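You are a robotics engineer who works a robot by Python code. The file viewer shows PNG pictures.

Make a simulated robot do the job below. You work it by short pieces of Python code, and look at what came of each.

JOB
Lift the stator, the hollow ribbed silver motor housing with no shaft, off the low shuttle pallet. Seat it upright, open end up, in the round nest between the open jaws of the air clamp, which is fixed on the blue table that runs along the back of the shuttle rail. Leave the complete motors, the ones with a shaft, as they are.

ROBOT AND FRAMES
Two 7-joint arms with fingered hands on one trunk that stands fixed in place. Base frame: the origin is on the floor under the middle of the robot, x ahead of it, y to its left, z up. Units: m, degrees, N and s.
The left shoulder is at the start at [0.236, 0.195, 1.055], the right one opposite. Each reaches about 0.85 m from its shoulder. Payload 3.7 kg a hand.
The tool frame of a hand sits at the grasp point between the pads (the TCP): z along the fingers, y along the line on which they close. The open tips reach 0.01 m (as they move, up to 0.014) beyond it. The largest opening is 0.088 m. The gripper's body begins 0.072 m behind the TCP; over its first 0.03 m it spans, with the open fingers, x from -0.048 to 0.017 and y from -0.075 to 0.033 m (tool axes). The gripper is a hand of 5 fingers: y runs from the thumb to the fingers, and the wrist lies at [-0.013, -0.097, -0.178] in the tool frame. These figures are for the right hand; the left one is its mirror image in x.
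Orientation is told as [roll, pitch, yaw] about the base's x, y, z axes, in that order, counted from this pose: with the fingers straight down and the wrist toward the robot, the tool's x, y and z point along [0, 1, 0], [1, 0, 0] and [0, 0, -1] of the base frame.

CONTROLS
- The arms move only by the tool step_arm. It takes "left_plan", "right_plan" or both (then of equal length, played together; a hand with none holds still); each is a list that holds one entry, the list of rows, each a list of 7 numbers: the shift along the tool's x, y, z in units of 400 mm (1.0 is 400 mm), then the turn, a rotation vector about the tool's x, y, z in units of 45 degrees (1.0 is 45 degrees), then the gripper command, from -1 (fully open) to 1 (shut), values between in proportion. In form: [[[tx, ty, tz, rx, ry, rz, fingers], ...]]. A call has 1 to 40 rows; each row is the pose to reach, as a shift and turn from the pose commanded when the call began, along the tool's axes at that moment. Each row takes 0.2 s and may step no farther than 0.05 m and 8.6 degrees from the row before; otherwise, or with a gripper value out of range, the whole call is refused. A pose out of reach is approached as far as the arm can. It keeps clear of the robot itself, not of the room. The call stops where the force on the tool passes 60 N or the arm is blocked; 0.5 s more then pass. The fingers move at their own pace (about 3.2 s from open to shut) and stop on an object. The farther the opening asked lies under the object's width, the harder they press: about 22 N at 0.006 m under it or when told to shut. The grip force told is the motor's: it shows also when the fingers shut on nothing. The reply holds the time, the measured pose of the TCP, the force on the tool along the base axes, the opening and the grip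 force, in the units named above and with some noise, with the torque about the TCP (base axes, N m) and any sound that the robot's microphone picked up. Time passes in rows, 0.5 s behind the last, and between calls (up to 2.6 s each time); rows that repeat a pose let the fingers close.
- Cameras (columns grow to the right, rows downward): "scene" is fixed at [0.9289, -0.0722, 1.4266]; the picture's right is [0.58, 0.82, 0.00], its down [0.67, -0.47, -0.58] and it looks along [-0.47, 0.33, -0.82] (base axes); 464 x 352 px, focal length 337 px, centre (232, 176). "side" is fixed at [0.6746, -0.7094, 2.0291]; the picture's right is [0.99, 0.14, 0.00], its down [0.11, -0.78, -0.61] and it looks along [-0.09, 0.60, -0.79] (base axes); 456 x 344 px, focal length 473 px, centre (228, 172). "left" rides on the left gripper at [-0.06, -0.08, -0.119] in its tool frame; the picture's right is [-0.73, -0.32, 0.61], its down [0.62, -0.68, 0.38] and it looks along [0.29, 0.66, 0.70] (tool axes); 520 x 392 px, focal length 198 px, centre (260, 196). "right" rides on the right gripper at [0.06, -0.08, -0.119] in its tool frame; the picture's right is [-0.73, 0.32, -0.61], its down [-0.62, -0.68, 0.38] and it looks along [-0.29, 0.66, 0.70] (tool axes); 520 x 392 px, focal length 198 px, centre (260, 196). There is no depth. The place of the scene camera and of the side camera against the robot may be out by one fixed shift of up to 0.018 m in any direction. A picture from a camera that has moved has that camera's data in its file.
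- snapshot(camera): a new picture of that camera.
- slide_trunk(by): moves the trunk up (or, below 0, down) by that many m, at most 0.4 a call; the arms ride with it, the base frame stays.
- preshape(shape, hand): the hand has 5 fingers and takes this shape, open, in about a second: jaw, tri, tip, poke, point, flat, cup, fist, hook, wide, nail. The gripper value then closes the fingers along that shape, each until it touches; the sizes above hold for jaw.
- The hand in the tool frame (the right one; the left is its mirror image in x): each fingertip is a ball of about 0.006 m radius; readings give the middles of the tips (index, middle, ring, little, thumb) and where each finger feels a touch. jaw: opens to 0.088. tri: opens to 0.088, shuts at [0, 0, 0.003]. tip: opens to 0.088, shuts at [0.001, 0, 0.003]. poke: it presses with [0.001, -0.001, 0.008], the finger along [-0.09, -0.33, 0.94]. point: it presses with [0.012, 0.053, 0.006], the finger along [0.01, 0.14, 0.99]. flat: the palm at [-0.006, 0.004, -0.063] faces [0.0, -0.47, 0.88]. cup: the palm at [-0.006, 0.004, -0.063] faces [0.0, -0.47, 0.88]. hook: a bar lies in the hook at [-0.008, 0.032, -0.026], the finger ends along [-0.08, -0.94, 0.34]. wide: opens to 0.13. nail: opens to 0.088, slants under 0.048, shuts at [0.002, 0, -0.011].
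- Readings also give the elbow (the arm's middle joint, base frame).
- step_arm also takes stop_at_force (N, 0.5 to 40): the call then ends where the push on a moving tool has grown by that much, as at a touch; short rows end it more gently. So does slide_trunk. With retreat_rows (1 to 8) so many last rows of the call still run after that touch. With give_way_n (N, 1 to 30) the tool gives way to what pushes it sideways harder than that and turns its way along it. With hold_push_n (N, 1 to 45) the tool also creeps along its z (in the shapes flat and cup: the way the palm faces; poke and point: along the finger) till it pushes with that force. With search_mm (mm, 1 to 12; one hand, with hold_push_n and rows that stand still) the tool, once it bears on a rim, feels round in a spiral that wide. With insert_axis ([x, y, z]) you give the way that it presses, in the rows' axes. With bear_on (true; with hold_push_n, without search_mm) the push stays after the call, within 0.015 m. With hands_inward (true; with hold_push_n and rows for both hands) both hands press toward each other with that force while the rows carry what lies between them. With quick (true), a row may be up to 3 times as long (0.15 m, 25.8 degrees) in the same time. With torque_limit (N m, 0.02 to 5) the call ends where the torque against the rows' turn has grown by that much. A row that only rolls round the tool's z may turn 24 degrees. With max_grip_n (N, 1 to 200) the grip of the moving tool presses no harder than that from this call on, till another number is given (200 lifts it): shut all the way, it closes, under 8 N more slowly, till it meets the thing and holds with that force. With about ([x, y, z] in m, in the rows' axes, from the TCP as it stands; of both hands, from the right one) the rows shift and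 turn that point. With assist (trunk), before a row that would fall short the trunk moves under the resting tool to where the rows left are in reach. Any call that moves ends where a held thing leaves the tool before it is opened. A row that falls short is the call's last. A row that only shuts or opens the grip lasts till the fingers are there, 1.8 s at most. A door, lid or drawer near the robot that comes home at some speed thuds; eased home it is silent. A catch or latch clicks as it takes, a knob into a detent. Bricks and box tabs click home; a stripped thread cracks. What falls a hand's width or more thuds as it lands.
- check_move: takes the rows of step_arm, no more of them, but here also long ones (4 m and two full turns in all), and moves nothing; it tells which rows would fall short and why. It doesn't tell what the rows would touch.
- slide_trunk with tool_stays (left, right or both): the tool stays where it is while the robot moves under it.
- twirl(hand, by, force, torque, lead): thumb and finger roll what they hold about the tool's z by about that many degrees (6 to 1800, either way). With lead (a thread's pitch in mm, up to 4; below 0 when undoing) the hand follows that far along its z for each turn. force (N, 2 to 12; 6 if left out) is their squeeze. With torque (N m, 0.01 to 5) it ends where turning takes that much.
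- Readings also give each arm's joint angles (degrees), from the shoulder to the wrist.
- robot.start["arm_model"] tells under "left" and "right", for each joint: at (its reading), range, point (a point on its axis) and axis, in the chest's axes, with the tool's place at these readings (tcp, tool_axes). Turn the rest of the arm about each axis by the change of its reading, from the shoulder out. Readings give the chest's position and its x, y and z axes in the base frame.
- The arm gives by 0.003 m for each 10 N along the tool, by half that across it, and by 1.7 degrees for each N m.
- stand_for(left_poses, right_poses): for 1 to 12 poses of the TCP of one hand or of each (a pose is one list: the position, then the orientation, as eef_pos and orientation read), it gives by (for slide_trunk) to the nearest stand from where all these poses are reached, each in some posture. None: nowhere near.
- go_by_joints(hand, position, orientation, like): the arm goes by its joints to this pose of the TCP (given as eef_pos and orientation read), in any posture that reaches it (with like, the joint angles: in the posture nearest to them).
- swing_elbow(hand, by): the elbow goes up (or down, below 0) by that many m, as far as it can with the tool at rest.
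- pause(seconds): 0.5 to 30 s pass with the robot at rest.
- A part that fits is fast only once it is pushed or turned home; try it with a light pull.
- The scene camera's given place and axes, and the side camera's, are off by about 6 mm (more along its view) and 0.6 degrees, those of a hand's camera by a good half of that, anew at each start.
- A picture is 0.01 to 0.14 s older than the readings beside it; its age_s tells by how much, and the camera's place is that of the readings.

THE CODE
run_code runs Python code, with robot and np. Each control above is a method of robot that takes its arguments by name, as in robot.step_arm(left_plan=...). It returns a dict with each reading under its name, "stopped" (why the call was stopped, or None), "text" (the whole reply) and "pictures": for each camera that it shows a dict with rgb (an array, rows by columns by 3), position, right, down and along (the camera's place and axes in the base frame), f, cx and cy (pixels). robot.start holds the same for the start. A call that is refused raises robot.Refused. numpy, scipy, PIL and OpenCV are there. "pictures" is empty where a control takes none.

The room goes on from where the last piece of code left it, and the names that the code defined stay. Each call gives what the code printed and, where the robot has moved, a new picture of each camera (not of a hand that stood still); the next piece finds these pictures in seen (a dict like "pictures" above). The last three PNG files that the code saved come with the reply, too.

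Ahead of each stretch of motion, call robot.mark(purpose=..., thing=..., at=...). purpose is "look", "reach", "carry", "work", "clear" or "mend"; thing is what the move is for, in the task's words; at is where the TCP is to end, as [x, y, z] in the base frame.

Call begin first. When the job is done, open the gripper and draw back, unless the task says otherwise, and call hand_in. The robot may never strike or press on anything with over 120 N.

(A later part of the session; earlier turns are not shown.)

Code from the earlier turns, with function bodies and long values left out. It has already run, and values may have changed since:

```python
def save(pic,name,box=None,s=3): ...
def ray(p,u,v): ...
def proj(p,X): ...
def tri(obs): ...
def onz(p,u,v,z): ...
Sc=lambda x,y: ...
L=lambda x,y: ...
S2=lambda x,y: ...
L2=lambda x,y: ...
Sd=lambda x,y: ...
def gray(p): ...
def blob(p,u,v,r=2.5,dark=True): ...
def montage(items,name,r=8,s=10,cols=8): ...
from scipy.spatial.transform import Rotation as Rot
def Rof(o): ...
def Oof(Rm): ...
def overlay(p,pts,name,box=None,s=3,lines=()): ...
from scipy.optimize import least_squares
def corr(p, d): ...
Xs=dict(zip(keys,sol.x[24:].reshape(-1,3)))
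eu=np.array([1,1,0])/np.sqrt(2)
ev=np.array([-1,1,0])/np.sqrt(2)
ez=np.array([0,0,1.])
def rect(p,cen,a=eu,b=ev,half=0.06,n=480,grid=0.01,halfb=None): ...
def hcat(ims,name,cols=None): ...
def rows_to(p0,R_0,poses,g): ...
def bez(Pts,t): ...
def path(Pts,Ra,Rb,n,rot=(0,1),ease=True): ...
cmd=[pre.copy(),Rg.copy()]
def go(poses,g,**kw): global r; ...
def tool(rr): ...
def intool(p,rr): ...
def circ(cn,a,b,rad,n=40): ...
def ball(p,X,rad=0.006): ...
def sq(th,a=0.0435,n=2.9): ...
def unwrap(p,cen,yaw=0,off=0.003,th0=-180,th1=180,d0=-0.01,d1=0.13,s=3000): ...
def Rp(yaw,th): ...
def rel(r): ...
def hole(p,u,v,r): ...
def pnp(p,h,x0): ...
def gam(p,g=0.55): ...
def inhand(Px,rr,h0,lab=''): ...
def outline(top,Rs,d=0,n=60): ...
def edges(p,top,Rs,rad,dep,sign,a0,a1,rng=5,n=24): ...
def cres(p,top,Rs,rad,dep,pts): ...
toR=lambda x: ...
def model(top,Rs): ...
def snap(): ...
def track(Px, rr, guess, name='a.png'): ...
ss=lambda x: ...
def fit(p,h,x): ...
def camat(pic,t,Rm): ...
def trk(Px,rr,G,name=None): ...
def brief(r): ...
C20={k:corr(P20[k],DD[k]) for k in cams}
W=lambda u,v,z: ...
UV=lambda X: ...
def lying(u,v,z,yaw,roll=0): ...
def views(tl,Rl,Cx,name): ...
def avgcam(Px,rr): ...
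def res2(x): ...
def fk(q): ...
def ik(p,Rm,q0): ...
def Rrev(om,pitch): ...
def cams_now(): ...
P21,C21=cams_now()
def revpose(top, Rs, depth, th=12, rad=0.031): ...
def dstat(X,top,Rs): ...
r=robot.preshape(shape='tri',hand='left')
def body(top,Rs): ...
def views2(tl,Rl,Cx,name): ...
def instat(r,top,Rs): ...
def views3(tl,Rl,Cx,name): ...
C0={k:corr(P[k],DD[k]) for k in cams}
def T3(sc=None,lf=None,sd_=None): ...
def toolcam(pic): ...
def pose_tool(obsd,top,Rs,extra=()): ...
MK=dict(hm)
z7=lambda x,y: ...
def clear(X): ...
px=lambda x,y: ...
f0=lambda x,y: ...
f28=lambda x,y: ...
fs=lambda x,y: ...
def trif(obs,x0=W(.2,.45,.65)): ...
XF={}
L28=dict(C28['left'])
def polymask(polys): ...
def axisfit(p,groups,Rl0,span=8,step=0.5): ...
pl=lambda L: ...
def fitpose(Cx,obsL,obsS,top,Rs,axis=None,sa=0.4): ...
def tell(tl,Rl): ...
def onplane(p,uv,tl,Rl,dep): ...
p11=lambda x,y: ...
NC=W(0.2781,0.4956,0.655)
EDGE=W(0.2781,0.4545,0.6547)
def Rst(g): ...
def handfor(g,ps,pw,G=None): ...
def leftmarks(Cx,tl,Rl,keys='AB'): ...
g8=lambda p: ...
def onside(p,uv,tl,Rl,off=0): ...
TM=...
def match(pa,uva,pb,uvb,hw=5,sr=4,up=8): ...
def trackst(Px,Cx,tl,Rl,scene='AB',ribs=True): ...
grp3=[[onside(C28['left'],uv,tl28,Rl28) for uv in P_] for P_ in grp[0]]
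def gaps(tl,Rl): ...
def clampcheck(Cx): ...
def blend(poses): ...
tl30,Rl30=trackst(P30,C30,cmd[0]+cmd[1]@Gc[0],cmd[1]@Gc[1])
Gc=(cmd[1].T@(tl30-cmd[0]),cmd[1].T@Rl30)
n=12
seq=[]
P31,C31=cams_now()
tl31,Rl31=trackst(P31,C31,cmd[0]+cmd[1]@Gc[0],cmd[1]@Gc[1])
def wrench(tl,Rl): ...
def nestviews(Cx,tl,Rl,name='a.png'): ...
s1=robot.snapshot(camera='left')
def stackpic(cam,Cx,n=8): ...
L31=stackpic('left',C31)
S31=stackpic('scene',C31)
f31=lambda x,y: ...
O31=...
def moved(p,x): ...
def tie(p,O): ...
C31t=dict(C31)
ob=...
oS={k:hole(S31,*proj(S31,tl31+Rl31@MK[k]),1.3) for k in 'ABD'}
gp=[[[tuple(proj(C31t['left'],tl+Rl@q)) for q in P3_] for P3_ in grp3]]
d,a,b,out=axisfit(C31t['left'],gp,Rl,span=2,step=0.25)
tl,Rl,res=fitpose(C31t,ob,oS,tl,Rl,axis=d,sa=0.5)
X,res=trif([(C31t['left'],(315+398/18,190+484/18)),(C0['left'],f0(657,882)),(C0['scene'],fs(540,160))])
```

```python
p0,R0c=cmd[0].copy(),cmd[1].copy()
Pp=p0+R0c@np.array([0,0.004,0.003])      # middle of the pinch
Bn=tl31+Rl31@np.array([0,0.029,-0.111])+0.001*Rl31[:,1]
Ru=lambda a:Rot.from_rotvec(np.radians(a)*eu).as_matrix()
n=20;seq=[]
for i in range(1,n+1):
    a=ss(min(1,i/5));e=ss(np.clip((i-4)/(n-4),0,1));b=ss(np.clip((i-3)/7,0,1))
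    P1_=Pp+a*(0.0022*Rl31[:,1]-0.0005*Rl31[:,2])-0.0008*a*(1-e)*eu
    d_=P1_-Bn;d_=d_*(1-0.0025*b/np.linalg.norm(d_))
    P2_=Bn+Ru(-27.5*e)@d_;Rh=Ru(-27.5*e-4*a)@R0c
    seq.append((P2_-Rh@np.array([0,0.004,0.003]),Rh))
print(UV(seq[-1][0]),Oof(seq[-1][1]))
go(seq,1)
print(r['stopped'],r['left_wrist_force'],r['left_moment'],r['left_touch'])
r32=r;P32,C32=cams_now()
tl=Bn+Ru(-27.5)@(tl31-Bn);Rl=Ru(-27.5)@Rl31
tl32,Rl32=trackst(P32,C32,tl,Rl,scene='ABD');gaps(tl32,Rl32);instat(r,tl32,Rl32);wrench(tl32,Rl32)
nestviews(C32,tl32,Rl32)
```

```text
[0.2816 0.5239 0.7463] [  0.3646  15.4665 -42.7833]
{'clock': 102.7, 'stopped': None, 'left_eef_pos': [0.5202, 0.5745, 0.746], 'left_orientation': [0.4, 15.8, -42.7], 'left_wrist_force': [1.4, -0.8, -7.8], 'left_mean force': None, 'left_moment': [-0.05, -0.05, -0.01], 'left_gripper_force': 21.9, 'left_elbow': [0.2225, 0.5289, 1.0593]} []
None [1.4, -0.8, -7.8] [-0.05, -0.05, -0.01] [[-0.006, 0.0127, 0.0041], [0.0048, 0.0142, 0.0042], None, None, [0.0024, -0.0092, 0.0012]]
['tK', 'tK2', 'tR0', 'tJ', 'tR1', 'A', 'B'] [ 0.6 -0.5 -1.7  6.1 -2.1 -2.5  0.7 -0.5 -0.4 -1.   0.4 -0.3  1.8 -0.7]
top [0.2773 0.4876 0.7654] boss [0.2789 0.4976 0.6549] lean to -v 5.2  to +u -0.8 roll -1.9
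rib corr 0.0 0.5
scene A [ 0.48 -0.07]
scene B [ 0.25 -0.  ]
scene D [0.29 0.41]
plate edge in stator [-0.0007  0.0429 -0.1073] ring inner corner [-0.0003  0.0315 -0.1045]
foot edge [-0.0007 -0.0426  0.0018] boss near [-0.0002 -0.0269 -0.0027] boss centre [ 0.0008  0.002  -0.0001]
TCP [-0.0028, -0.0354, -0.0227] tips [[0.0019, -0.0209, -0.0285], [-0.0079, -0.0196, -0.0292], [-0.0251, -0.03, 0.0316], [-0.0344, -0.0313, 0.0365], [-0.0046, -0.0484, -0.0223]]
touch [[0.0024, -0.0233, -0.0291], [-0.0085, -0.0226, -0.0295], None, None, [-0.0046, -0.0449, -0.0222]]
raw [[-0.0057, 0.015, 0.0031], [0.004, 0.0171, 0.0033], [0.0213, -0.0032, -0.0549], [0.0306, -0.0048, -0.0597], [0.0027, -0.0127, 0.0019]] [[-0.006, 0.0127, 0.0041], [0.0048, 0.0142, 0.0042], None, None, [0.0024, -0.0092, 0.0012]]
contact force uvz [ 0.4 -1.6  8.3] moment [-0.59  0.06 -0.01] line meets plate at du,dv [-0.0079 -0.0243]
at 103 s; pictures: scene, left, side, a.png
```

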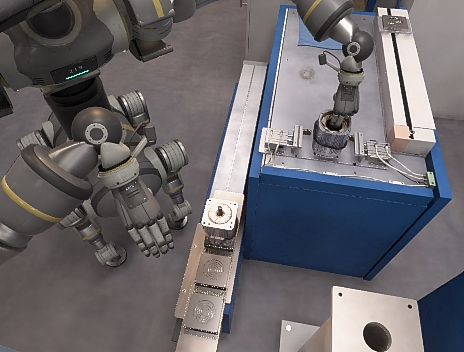

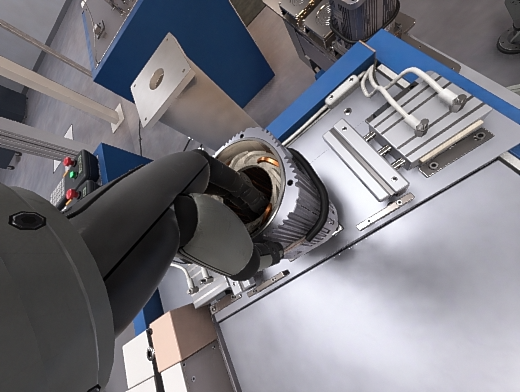

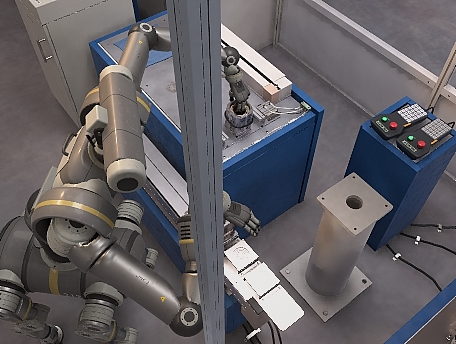

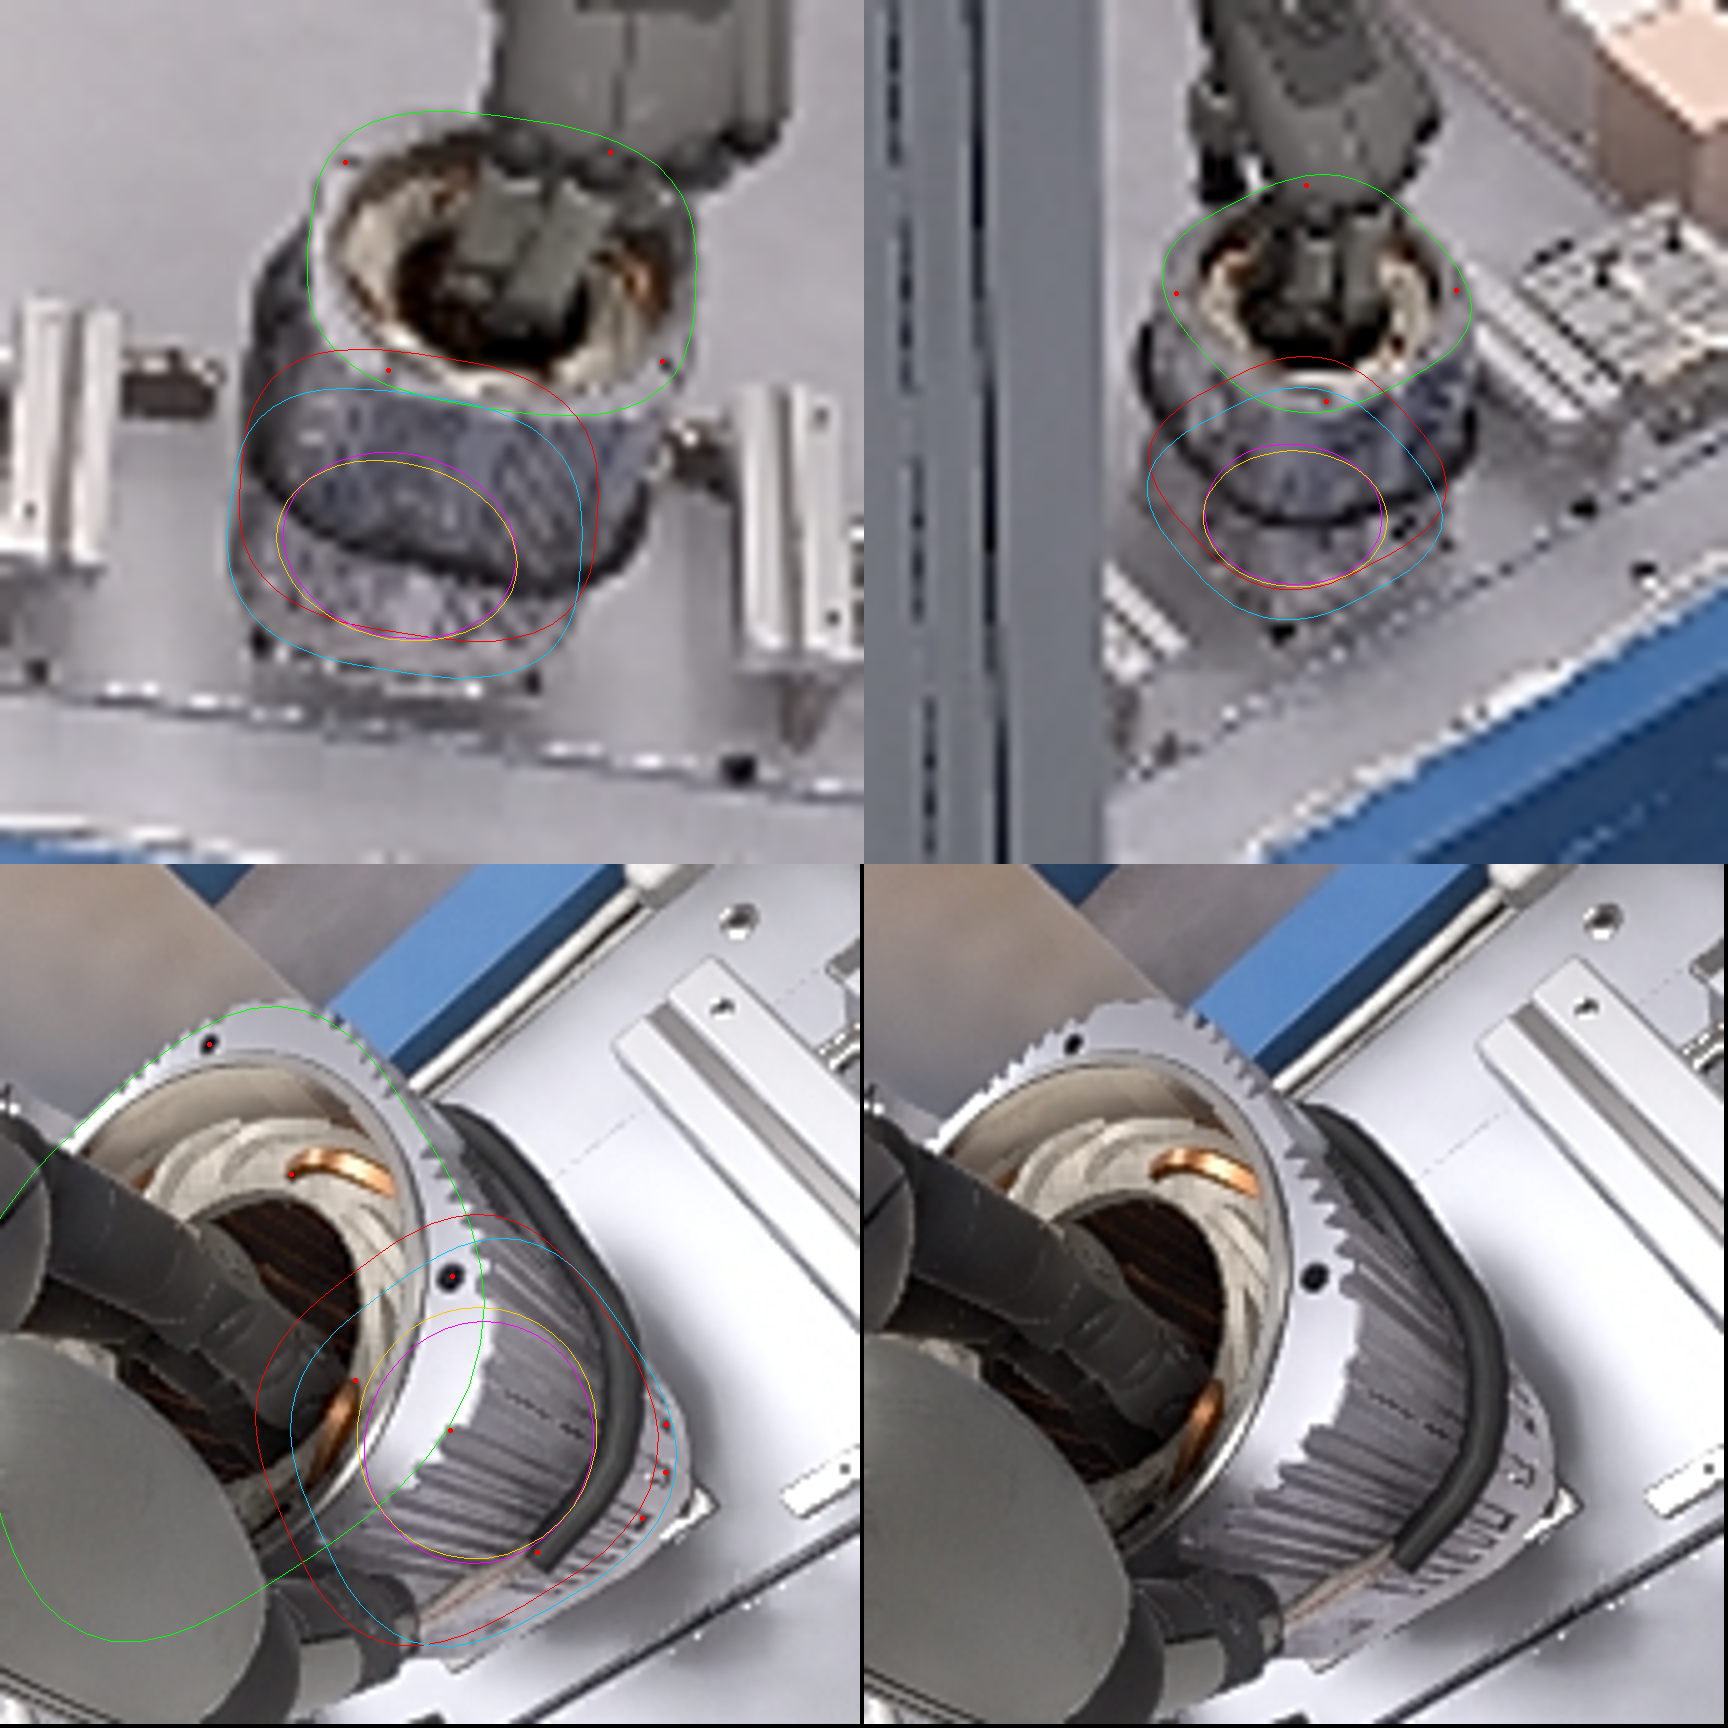

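```python
p0,R0c=cmd[0].copy(),cmd[1].copy()
Bn=tl32+Rl32@np.array([0,0.029,-0.109])
n=7;seq=[]
for i in range(1,n+1):
    e=ss(i/n)
    seq.append((Bn+Ru(-5.2*e)@(p0-Bn)+e*(-0.0012*ev-0.0045*ez+0.0008*eu),Ru(-5.2*e)@R0c))
robot.mark(purpose='carry',thing='stator',at=[float(a) for a in seq[-1][0]])
go(seq,1)
print(r['text'])
r33=r;P33,C33=cams_now()
tl=Bn+Ru(-5.2)@(tl32-Bn);Rl=Ru(-5.2)@Rl32
TM.pop('K2')
tl33,Rl33=trackst(P33,C33,tl,Rl,scene='ABD');gaps(tl33,Rl33);instat(r,tl33,Rl33);wrench(tl33,Rl33)
nestviews(C33,tl33,Rl33)
```

```text
{'clock': 104.4, 'stopped': None, 'left_eef_pos': [0.5149, 0.5792, 0.74], 'left_orientation': [0.0, 10.2, -42.5], 'left_wrist_force': [1.3, 1.6, -0.3], 'left_mean force': None, 'left_moment': [-0.02, -0.01, 0.01], 'left_gripper_force': 22.0, 'left_elbow': [0.2152, 0.5247, 1.06]} []
clock: 104.4
left_eef_pos: [0.5149, 0.5792, 0.74]
left_orientation: [0.0, 10.2, -42.5]
left_wrist_force: [1.3, 1.6, -0.3]
left_moment: [-0.02, -0.01, 0.01]
left_opening: 0.0158
left_gripper_force: 22.0
left_shape: tri
left_fingertips: [[-0.0056, 0.0146, 0.0034], [0.0036, 0.0152, 0.0027], [0.0213, -0.0032, -0.0549], [0.0306, -0.0048, -0.0597], [0.0014, -0.0138, 0.0018]]
left_touch: [[-0.0061, 0.0109, 0.0027], [0.0045, 0.0122, 0.0039], -, -, [0.0016, -0.01, 0.0012]]
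left_joint angles: [109.2, 98.9, -95.6, 85.0, 124.0, -53.3, -72.7]
left_elbow: [0.2152, 0.5247, 1.06]
right_eef_pos: [0.6083, -0.016, 0.8721]
right_orientation: [0.0, -0.1, 0.0]
right_wrist_force: [0.2, -0.3, -0.4]
right_moment: [0.02, 0.0, 0.02]
right_opening: 0.0874
right_gripper_force: 0.0
right_shape: jaw
right_fingertips: [[0.0053, 0.0481, 0.0027], [-0.0084, 0.0508, 0.0031], [-0.0233, 0.05, -0.0001], [-0.037, 0.0482, -0.0159], [0.0, -0.0498, 0.0007]]
right_joint angles: [103.6, 25.7, -65.9, 130.9, -141.1, 113.6, -98.8]
right_elbow: [0.5224, -0.3155, 0.9305]
left joints allow a turn about the tool's z of: [120.0, -40.0]
trunk travel left (down, up): [-0.085, 0.331]
chest position: [0.2208, -0.0001, 1.067]
chest axes: [[0.7727, -0.0002, -0.6347], [0.0, 1.0, -0.0003], [0.6347, 0.0002, 0.7727]]
['tK', 'tR0', 'tJ', 'A', 'B'] [-0.3  0.  -1.8 -1.7  0.6  0.1 -0.4 -0.2  1.5  1.3]
top [0.2786 0.4988 0.7646] boss [0.2789 0.4967 0.6536] lean to -v -1.1  to +u -0.2 roll -1.4
rib corr 0.0 0.5
scene A [ 0.39 -0.04]
scene B [1.81 1.85]
scene D [-0.69 -0.44]
plate edge in stator [-0.0002  0.0422 -0.1107] ring inner corner [ 0.0001  0.0312 -0.1067]
foot edge [-0.0003 -0.0431  0.0055] boss near [ 0.0001 -0.0279 -0.0008] boss centre [ 0.0008  0.0011 -0.0014]
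TCP [-0.0017, -0.0336, -0.024] tips [[0.003, -0.0196, -0.0302], [-0.0063, -0.0195, -0.0296], [-0.0236, -0.0275, 0.0304], [-0.0329, -0.0287, 0.0354], [-0.0022, -0.0476, -0.023]]
touch [[0.0037, -0.0231, -0.0287], [-0.007, -0.0228, -0.0302], None, None, [-0.0026, -0.0437, -0.0232]]
raw [[-0.0056, 0.0146, 0.0034], [0.0036, 0.0152, 0.0027], [0.0213, -0.0032, -0.0549], [0.0306, -0.0048, -0.0597], [0.0014, -0.0138, 0.0018]] [[-0.0061, 0.0109, 0.0027], [0.0045, 0.0122, 0.0039], None, None, [0.0016, -0.01, 0.0012]]
contact force uvz [ 2.1  0.2 15.8] moment [-0.57  0.05  0.01] line meets plate at du,dv [-0.0109 -0.001 ]
at 104 s; pictures: scene, left, side, a.png
```

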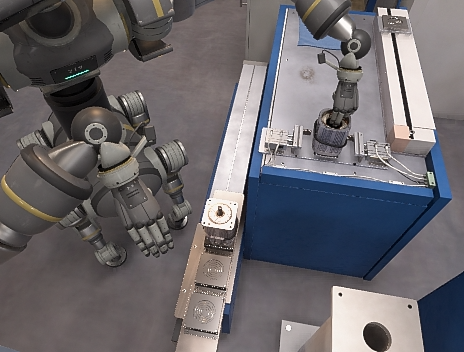

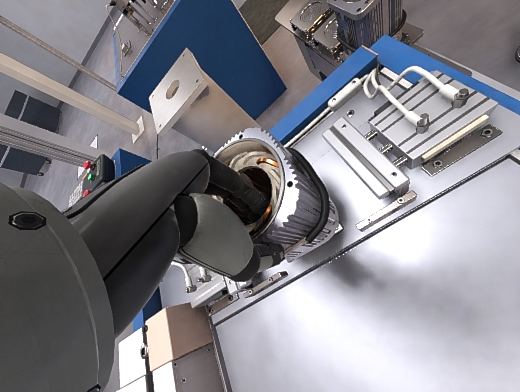

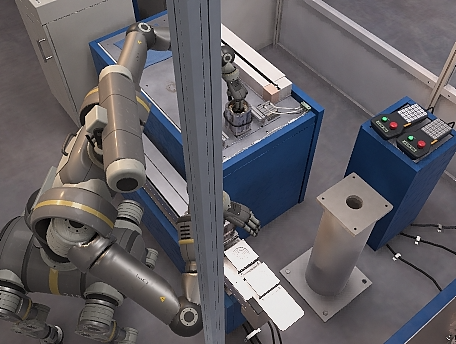

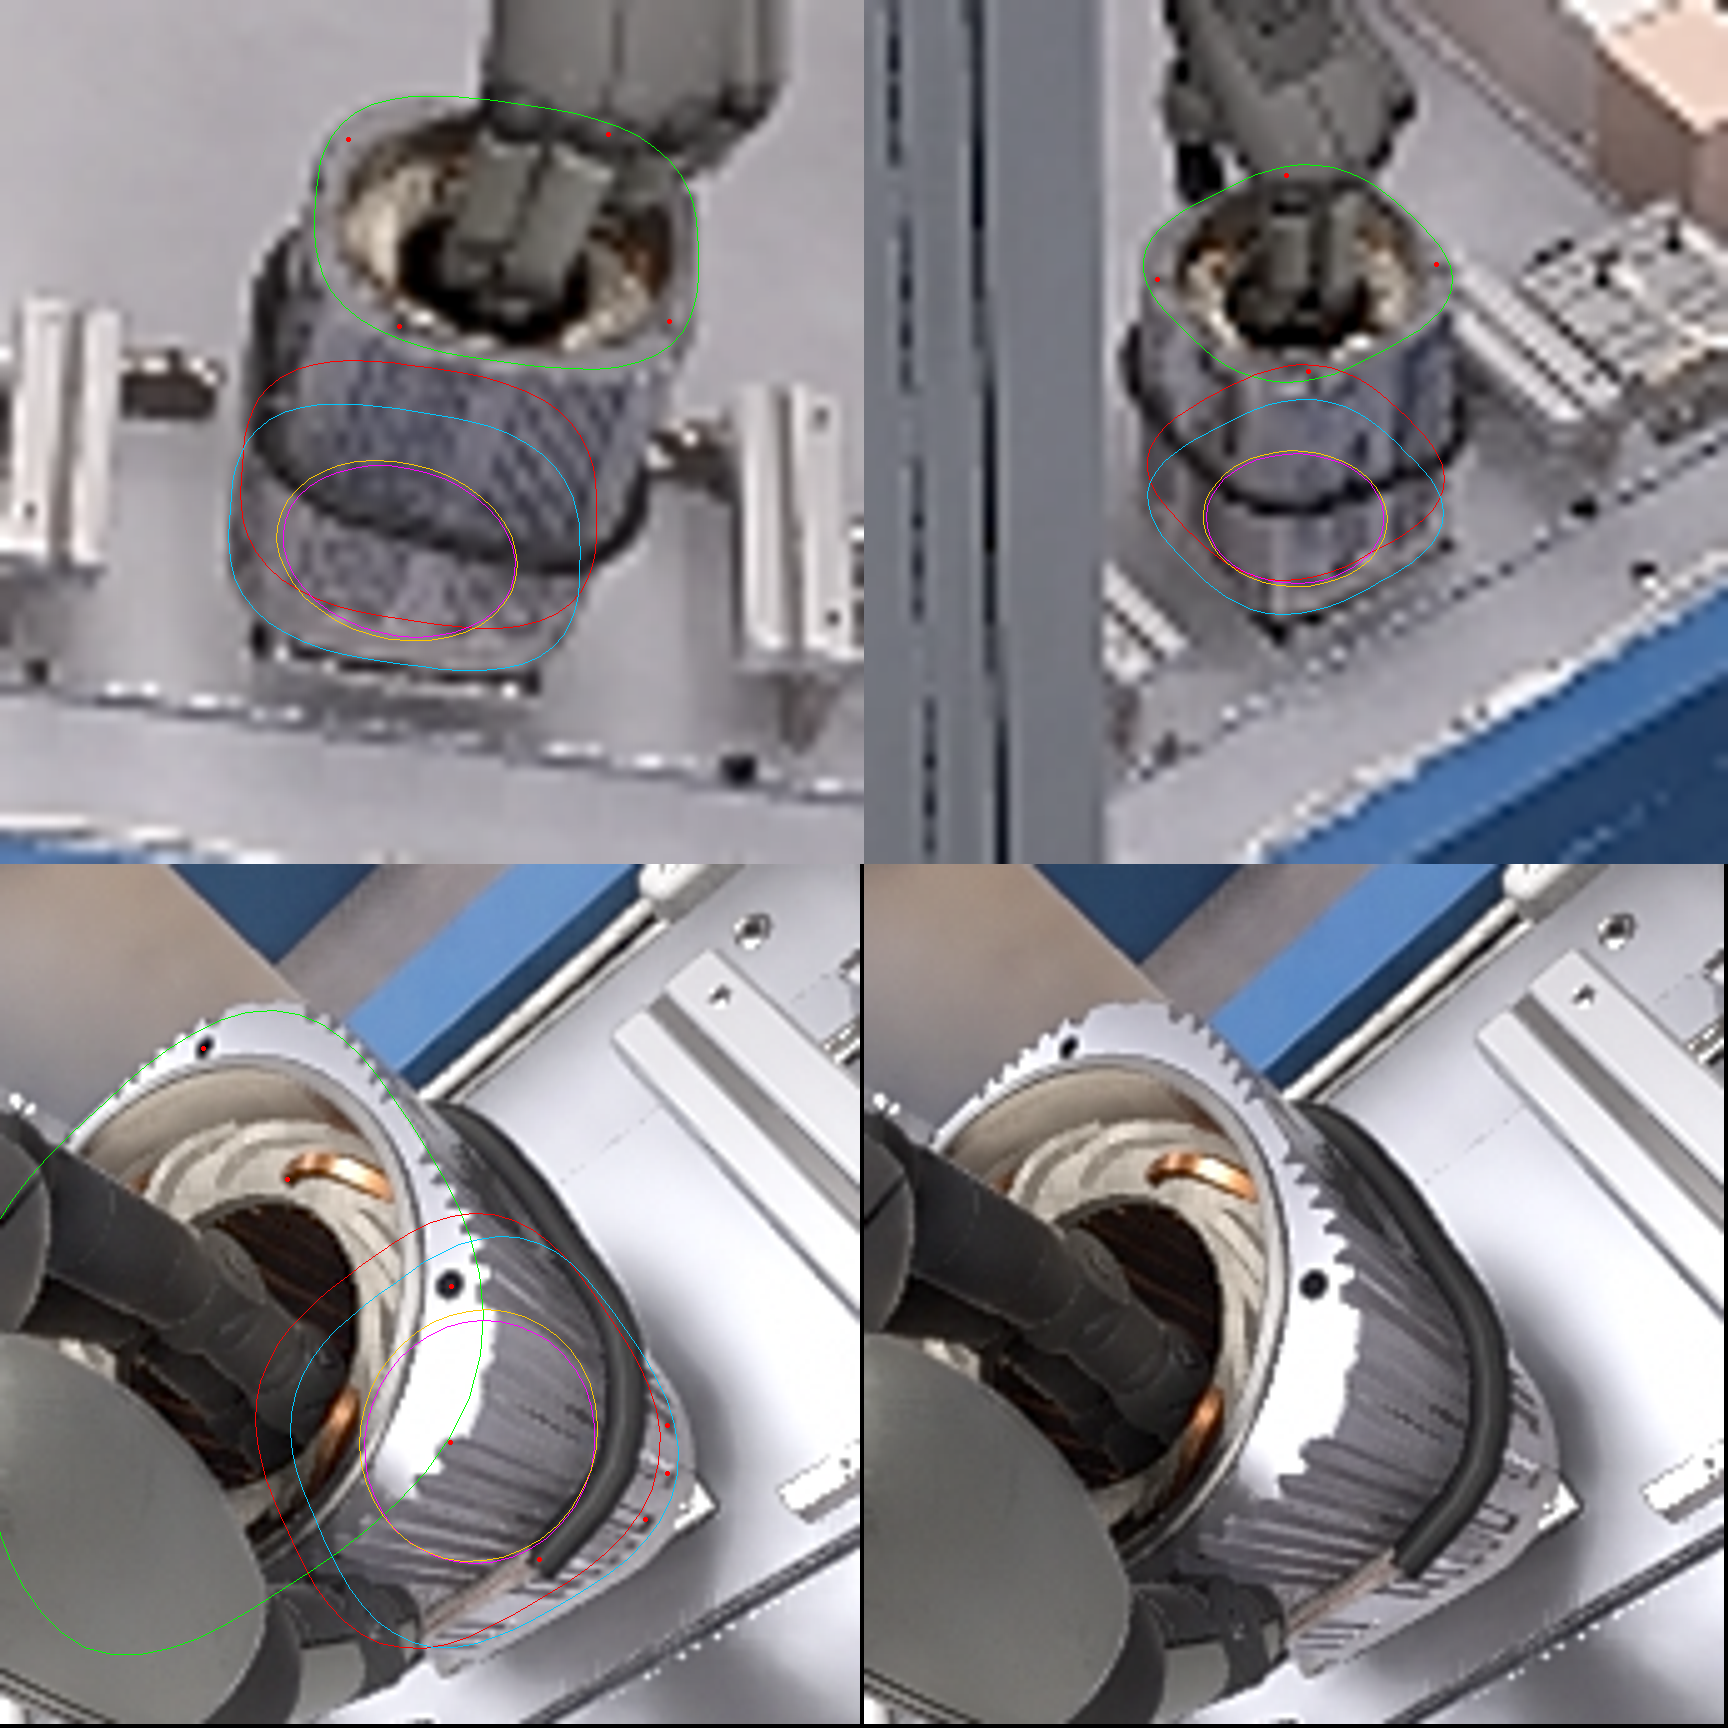

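```python
L33=stackpic('left',C33);S33=stackpic('scene',C33)
print({k:UV(v_).round(4).tolist() for k,v_ in Xs.items() if k[0] in 'sh'})
overlay(gam(L33,1.3),[XF[k] for k in XF]+[NC+a*0.0355*eu+0.042*ev for a in (-1,1)],'a.png',box=(270,85,420,275),s=8)
hcat([rect(gam(C20['left'],.8),W(0,0.07,0.5855),half=0.06,n=720),rect(gam(C21['left'],.8),W(0,0.11,0.5855),half=0.06,n=720),
      rect(gam(S33,.9),NC-0.042*ev+0.04*ez,a=eu,b=ez,half=0.08,n=720),rect(gam(C0['scene'],.9),NC-0.042*ev+0.04*ez,a=eu,b=ez,half=0.08,n=720)],'b.png',2)
```

```text
{'s1': [-0.0723, 0.0524, 0.4653], 's2': [-0.0738, 0.1898, 0.4628], 'stA': [0.0229, 0.0368, 0.5996], 'stB': [0.0373, -0.023, 0.5998], 'stC': [-0.0231, -0.0367, 0.5996], 'stD': [-0.0371, 0.0229, 0.5998]}
at 104 s; pictures: a.png, b.png
```

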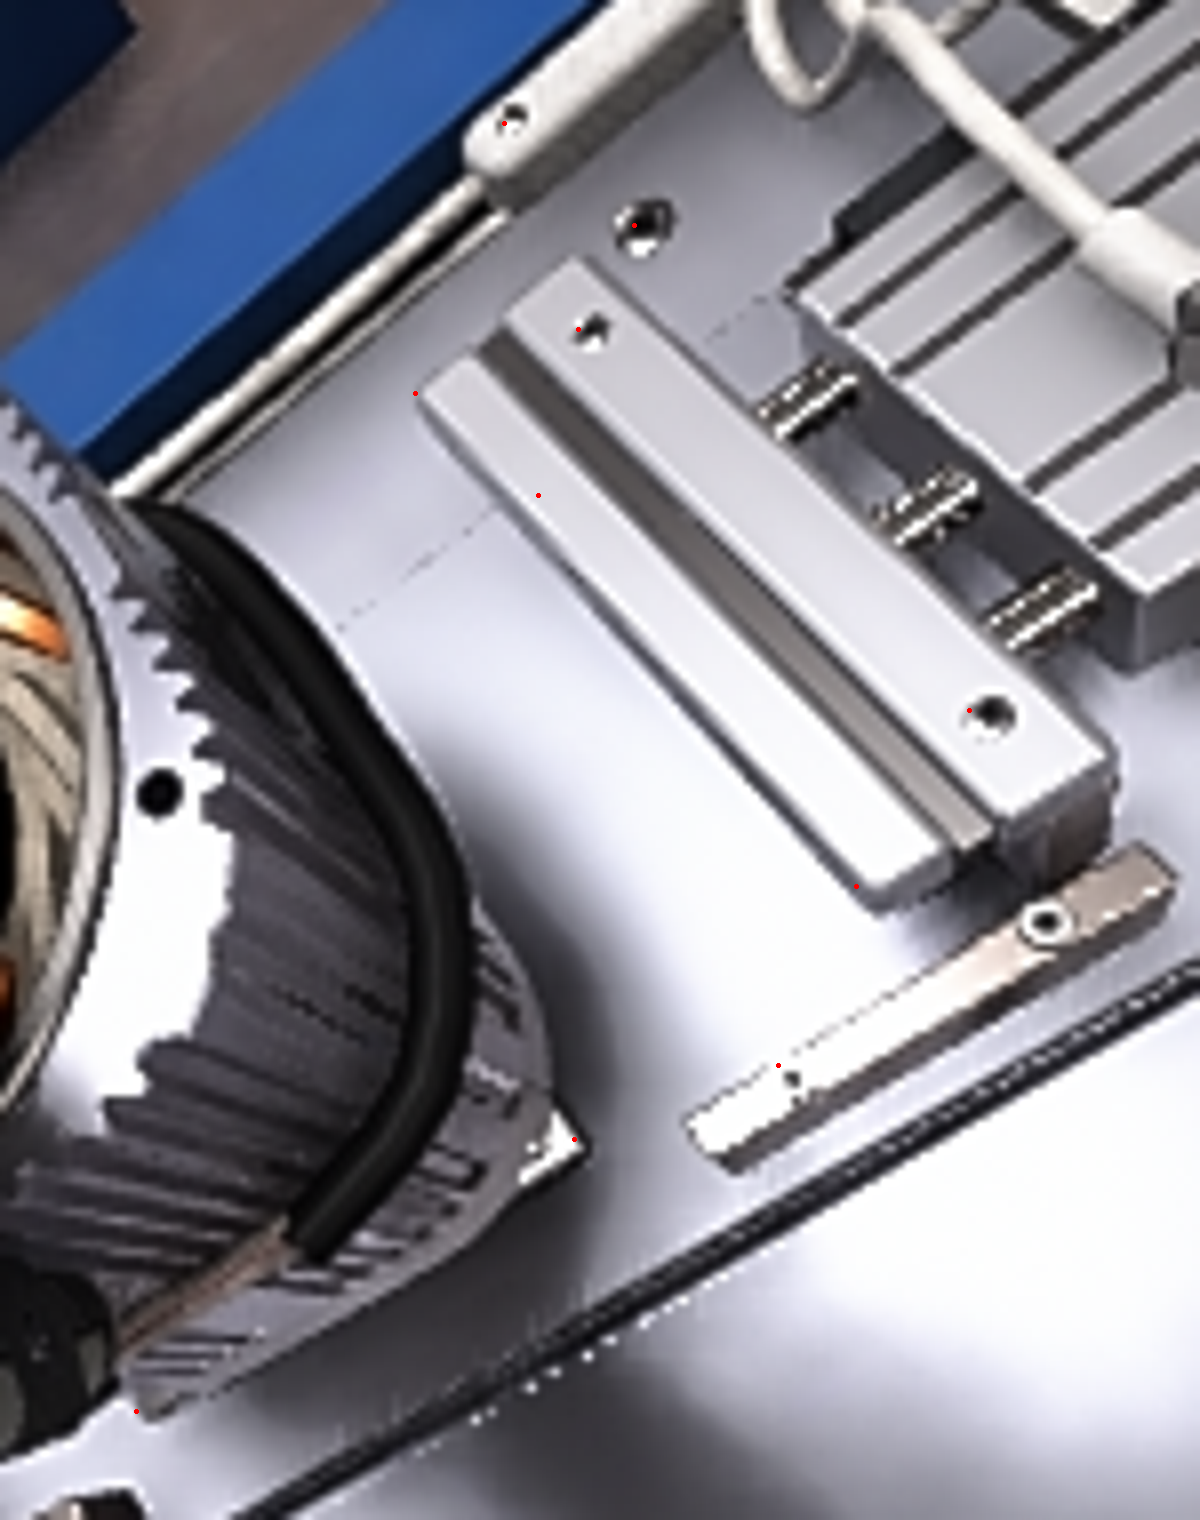

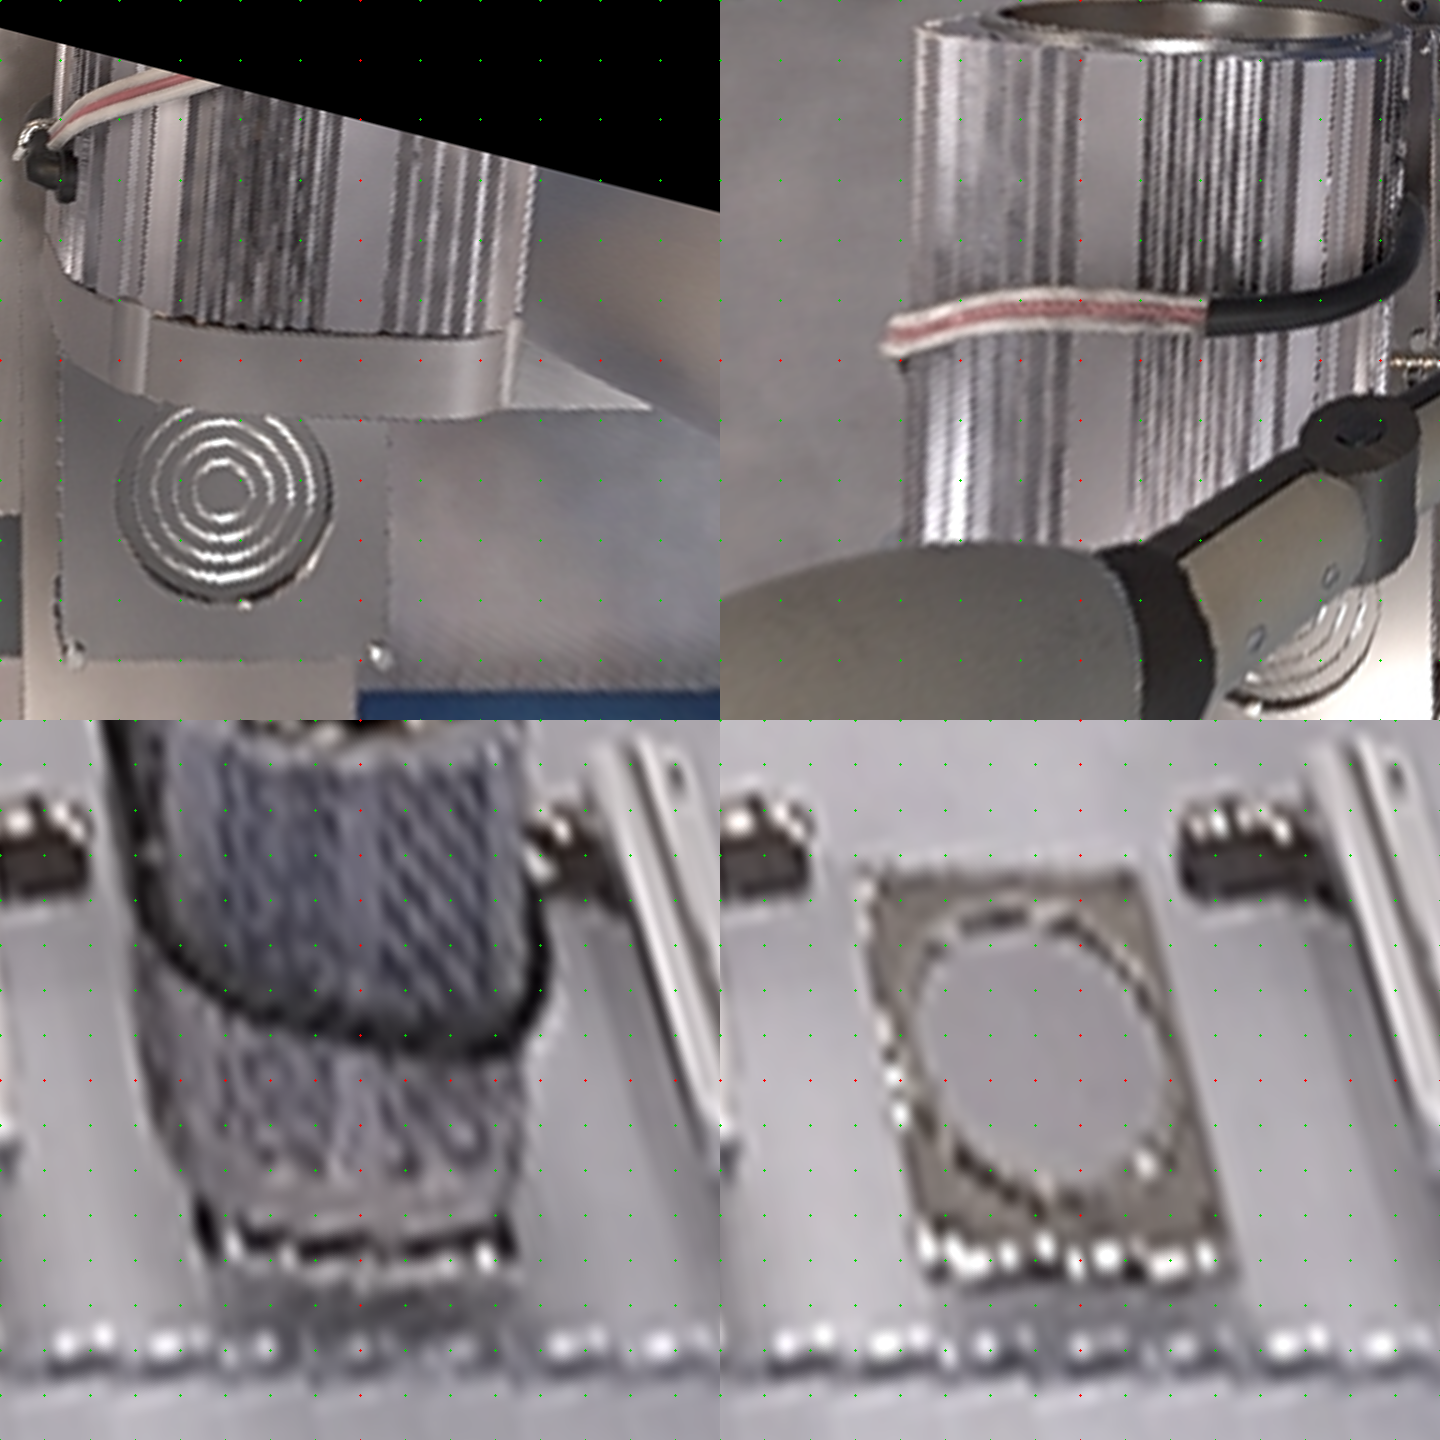

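```python
p0,R0c=cmd[0].copy(),cmd[1].copy()
p1=p0+0.002*ev;p2=p1+0.14*ez-0.015*eu
op=[(p0+(p1-p0)*ss(i/5),R0c) for i in range(1,6)]
up=path([p1,p1+0.07*ez,p1+0.11*ez,p2],R0c,R0c,14)
ck=robot.check_move(left_plan=rows_to(cmd[0],cmd[1],op+up,0.22))['text'];print(ck)
if ck.startswith('every row'):
    robot.mark(purpose='clear',thing='stator',at=[float(a) for a in p2])
    go(op,0.22);print(r['left_opening'],r.get('left_touch'));instat(r,tl33,Rl33)
    if not any(a is not None for a in (r.get('left_touch') or [])) and np.linalg.norm(r['left_wrist_force'])<2 and r['left_opening']>0.028:
        go(up,0.22);print(r['text'])
```

```text
every row is in reach
left fingertips at the last pose, as now bent (base frame): [[0.508, 0.557, 0.87], [0.516, 0.564, 0.87], [0.522, 0.581, 0.93], [0.528, 0.589, 0.934], [0.494, 0.581, 0.876]]
{'clock': 107.8, 'stopped': None, 'left_eef_pos': [0.5129, 0.5792, 0.7392], 'left_orientation': [0.5, 10.1, -42.6], 'left_wrist_force': [1.0, -0.9, 4.0], 'left_mean force': None, 'left_moment': [0.08, -0.11, -0.03], 'left_gripper_force': 0.0, 'left_elbow': [0.2115, 0.5274, 1.0618]} []
0.0344 [None, None, [0.024, 0.002, -0.0263], None, None]
TCP [-0.0003, -0.035, -0.0247] tips [[0.0052, -0.0134, -0.0331], [-0.0089, -0.0134, -0.0324], [-0.0211, -0.0326, 0.022], [-0.0314, -0.0343, 0.0279], [0.0013, -0.0587, -0.0224]]
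touch [None, None, [-0.0245, -0.0295, 0.0008], None, None]
raw [[-0.0069, 0.0224, 0.004], [0.0072, 0.0232, 0.0033], [0.0209, -0.0054, -0.0464], [0.0314, -0.0075, -0.052], [0.0, -0.0237, 0.0023]] [None, None, [0.024, 0.002, -0.0263], None, None]
at 108 s; pictures: scene, left, side
```

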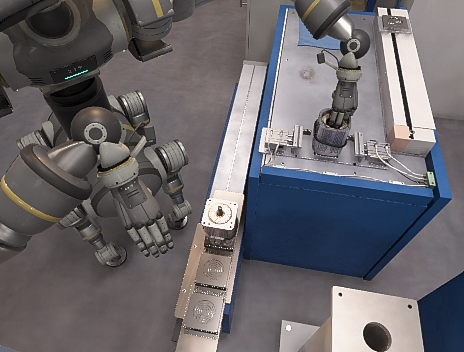

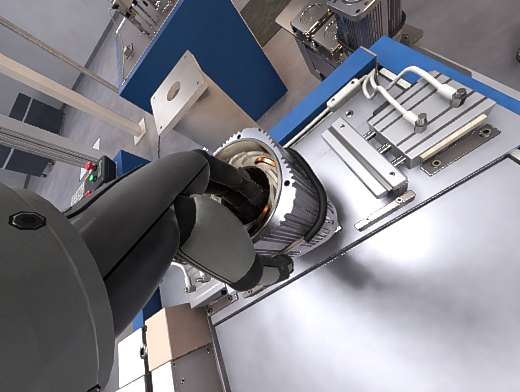

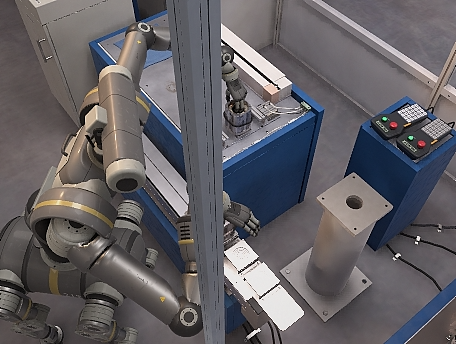

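```python
go(up,0.22);print(r['text'])
r34=r;P34,C34=cams_now()
L34=stackpic('left',C34);S34=stackpic('scene',C34)
tl=W(0.2787,0.498,0.7646);Rl=Rot.from_euler('z',-1.4,degrees=True).as_matrix()@Rst(0)
overlay(gam(L34,1.0),[tl+Rl@MK[k] for k in 'ABCD']+[XF[k] for k in XF],'a.png',box=(270,160,450,340),s=7)
```

```text
{'clock': 111.6, 'stopped': None, 'left_eef_pos': [0.502, 0.5695, 0.8746], 'left_orientation': [0.2, 10.2, -42.6], 'left_wrist_force': [-0.2, -0.1, 0.3], 'left_mean force': None, 'left_moment': [0.03, -0.02, -0.03], 'left_gripper_force': 0.0, 'left_elbow': [0.1688, 0.5198, 1.0776]} []
clock: 111.6
left_eef_pos: [0.502, 0.5695, 0.8746]
left_orientation: [0.2, 10.2, -42.6]
left_wrist_force: [-0.2, -0.1, 0.3]
left_moment: [0.03, -0.02, -0.03]
left_opening: 0.0344
left_gripper_force: 0.0
left_shape: tri
left_fingertips: [[-0.0069, 0.0224, 0.004], [0.0072, 0.0232, 0.0033], [0.0209, -0.0054, -0.0464], [0.0314, -0.0075, -0.052], [0.0, -0.0237, 0.0023]]
left_joint angles: [114.1, 107.0, -77.6, 93.4, 117.2, -72.8, -60.0]
left_elbow: [0.1688, 0.5198, 1.0776]
right_eef_pos: [0.6083, -0.0161, 0.8723]
right_orientation: [0.0, -0.1, 0.0]
right_wrist_force: [0.2, 0.0, 0.7]
right_moment: [0.0, 0.0, -0.02]
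right_opening: 0.0874
right_gripper_force: 0.0
right_shape: jaw
right_fingertips: [[0.0053, 0.0481, 0.0027], [-0.0084, 0.0508, 0.0031], [-0.0233, 0.05, -0.0001], [-0.037, 0.0482, -0.0159], [0.0, -0.0498, 0.0007]]
right_joint angles: [103.8, 25.6, -65.8, 131.0, -141.0, 113.8, -98.8]
right_elbow: [0.5201, -0.3161, 0.9318]
left joints allow a turn about the tool's z of: [60.0, -150.0]
trunk travel left (down, up): [-0.084, 0.331]
chest position: [0.221, -0.0002, 1.0677]
chest axes: [[0.7715, 0.0, -0.6363], [0.0, 1.0, -0.0001], [0.6363, 0.0001, 0.7715]]
at 112 s; pictures: scene, left, side, a.png
```

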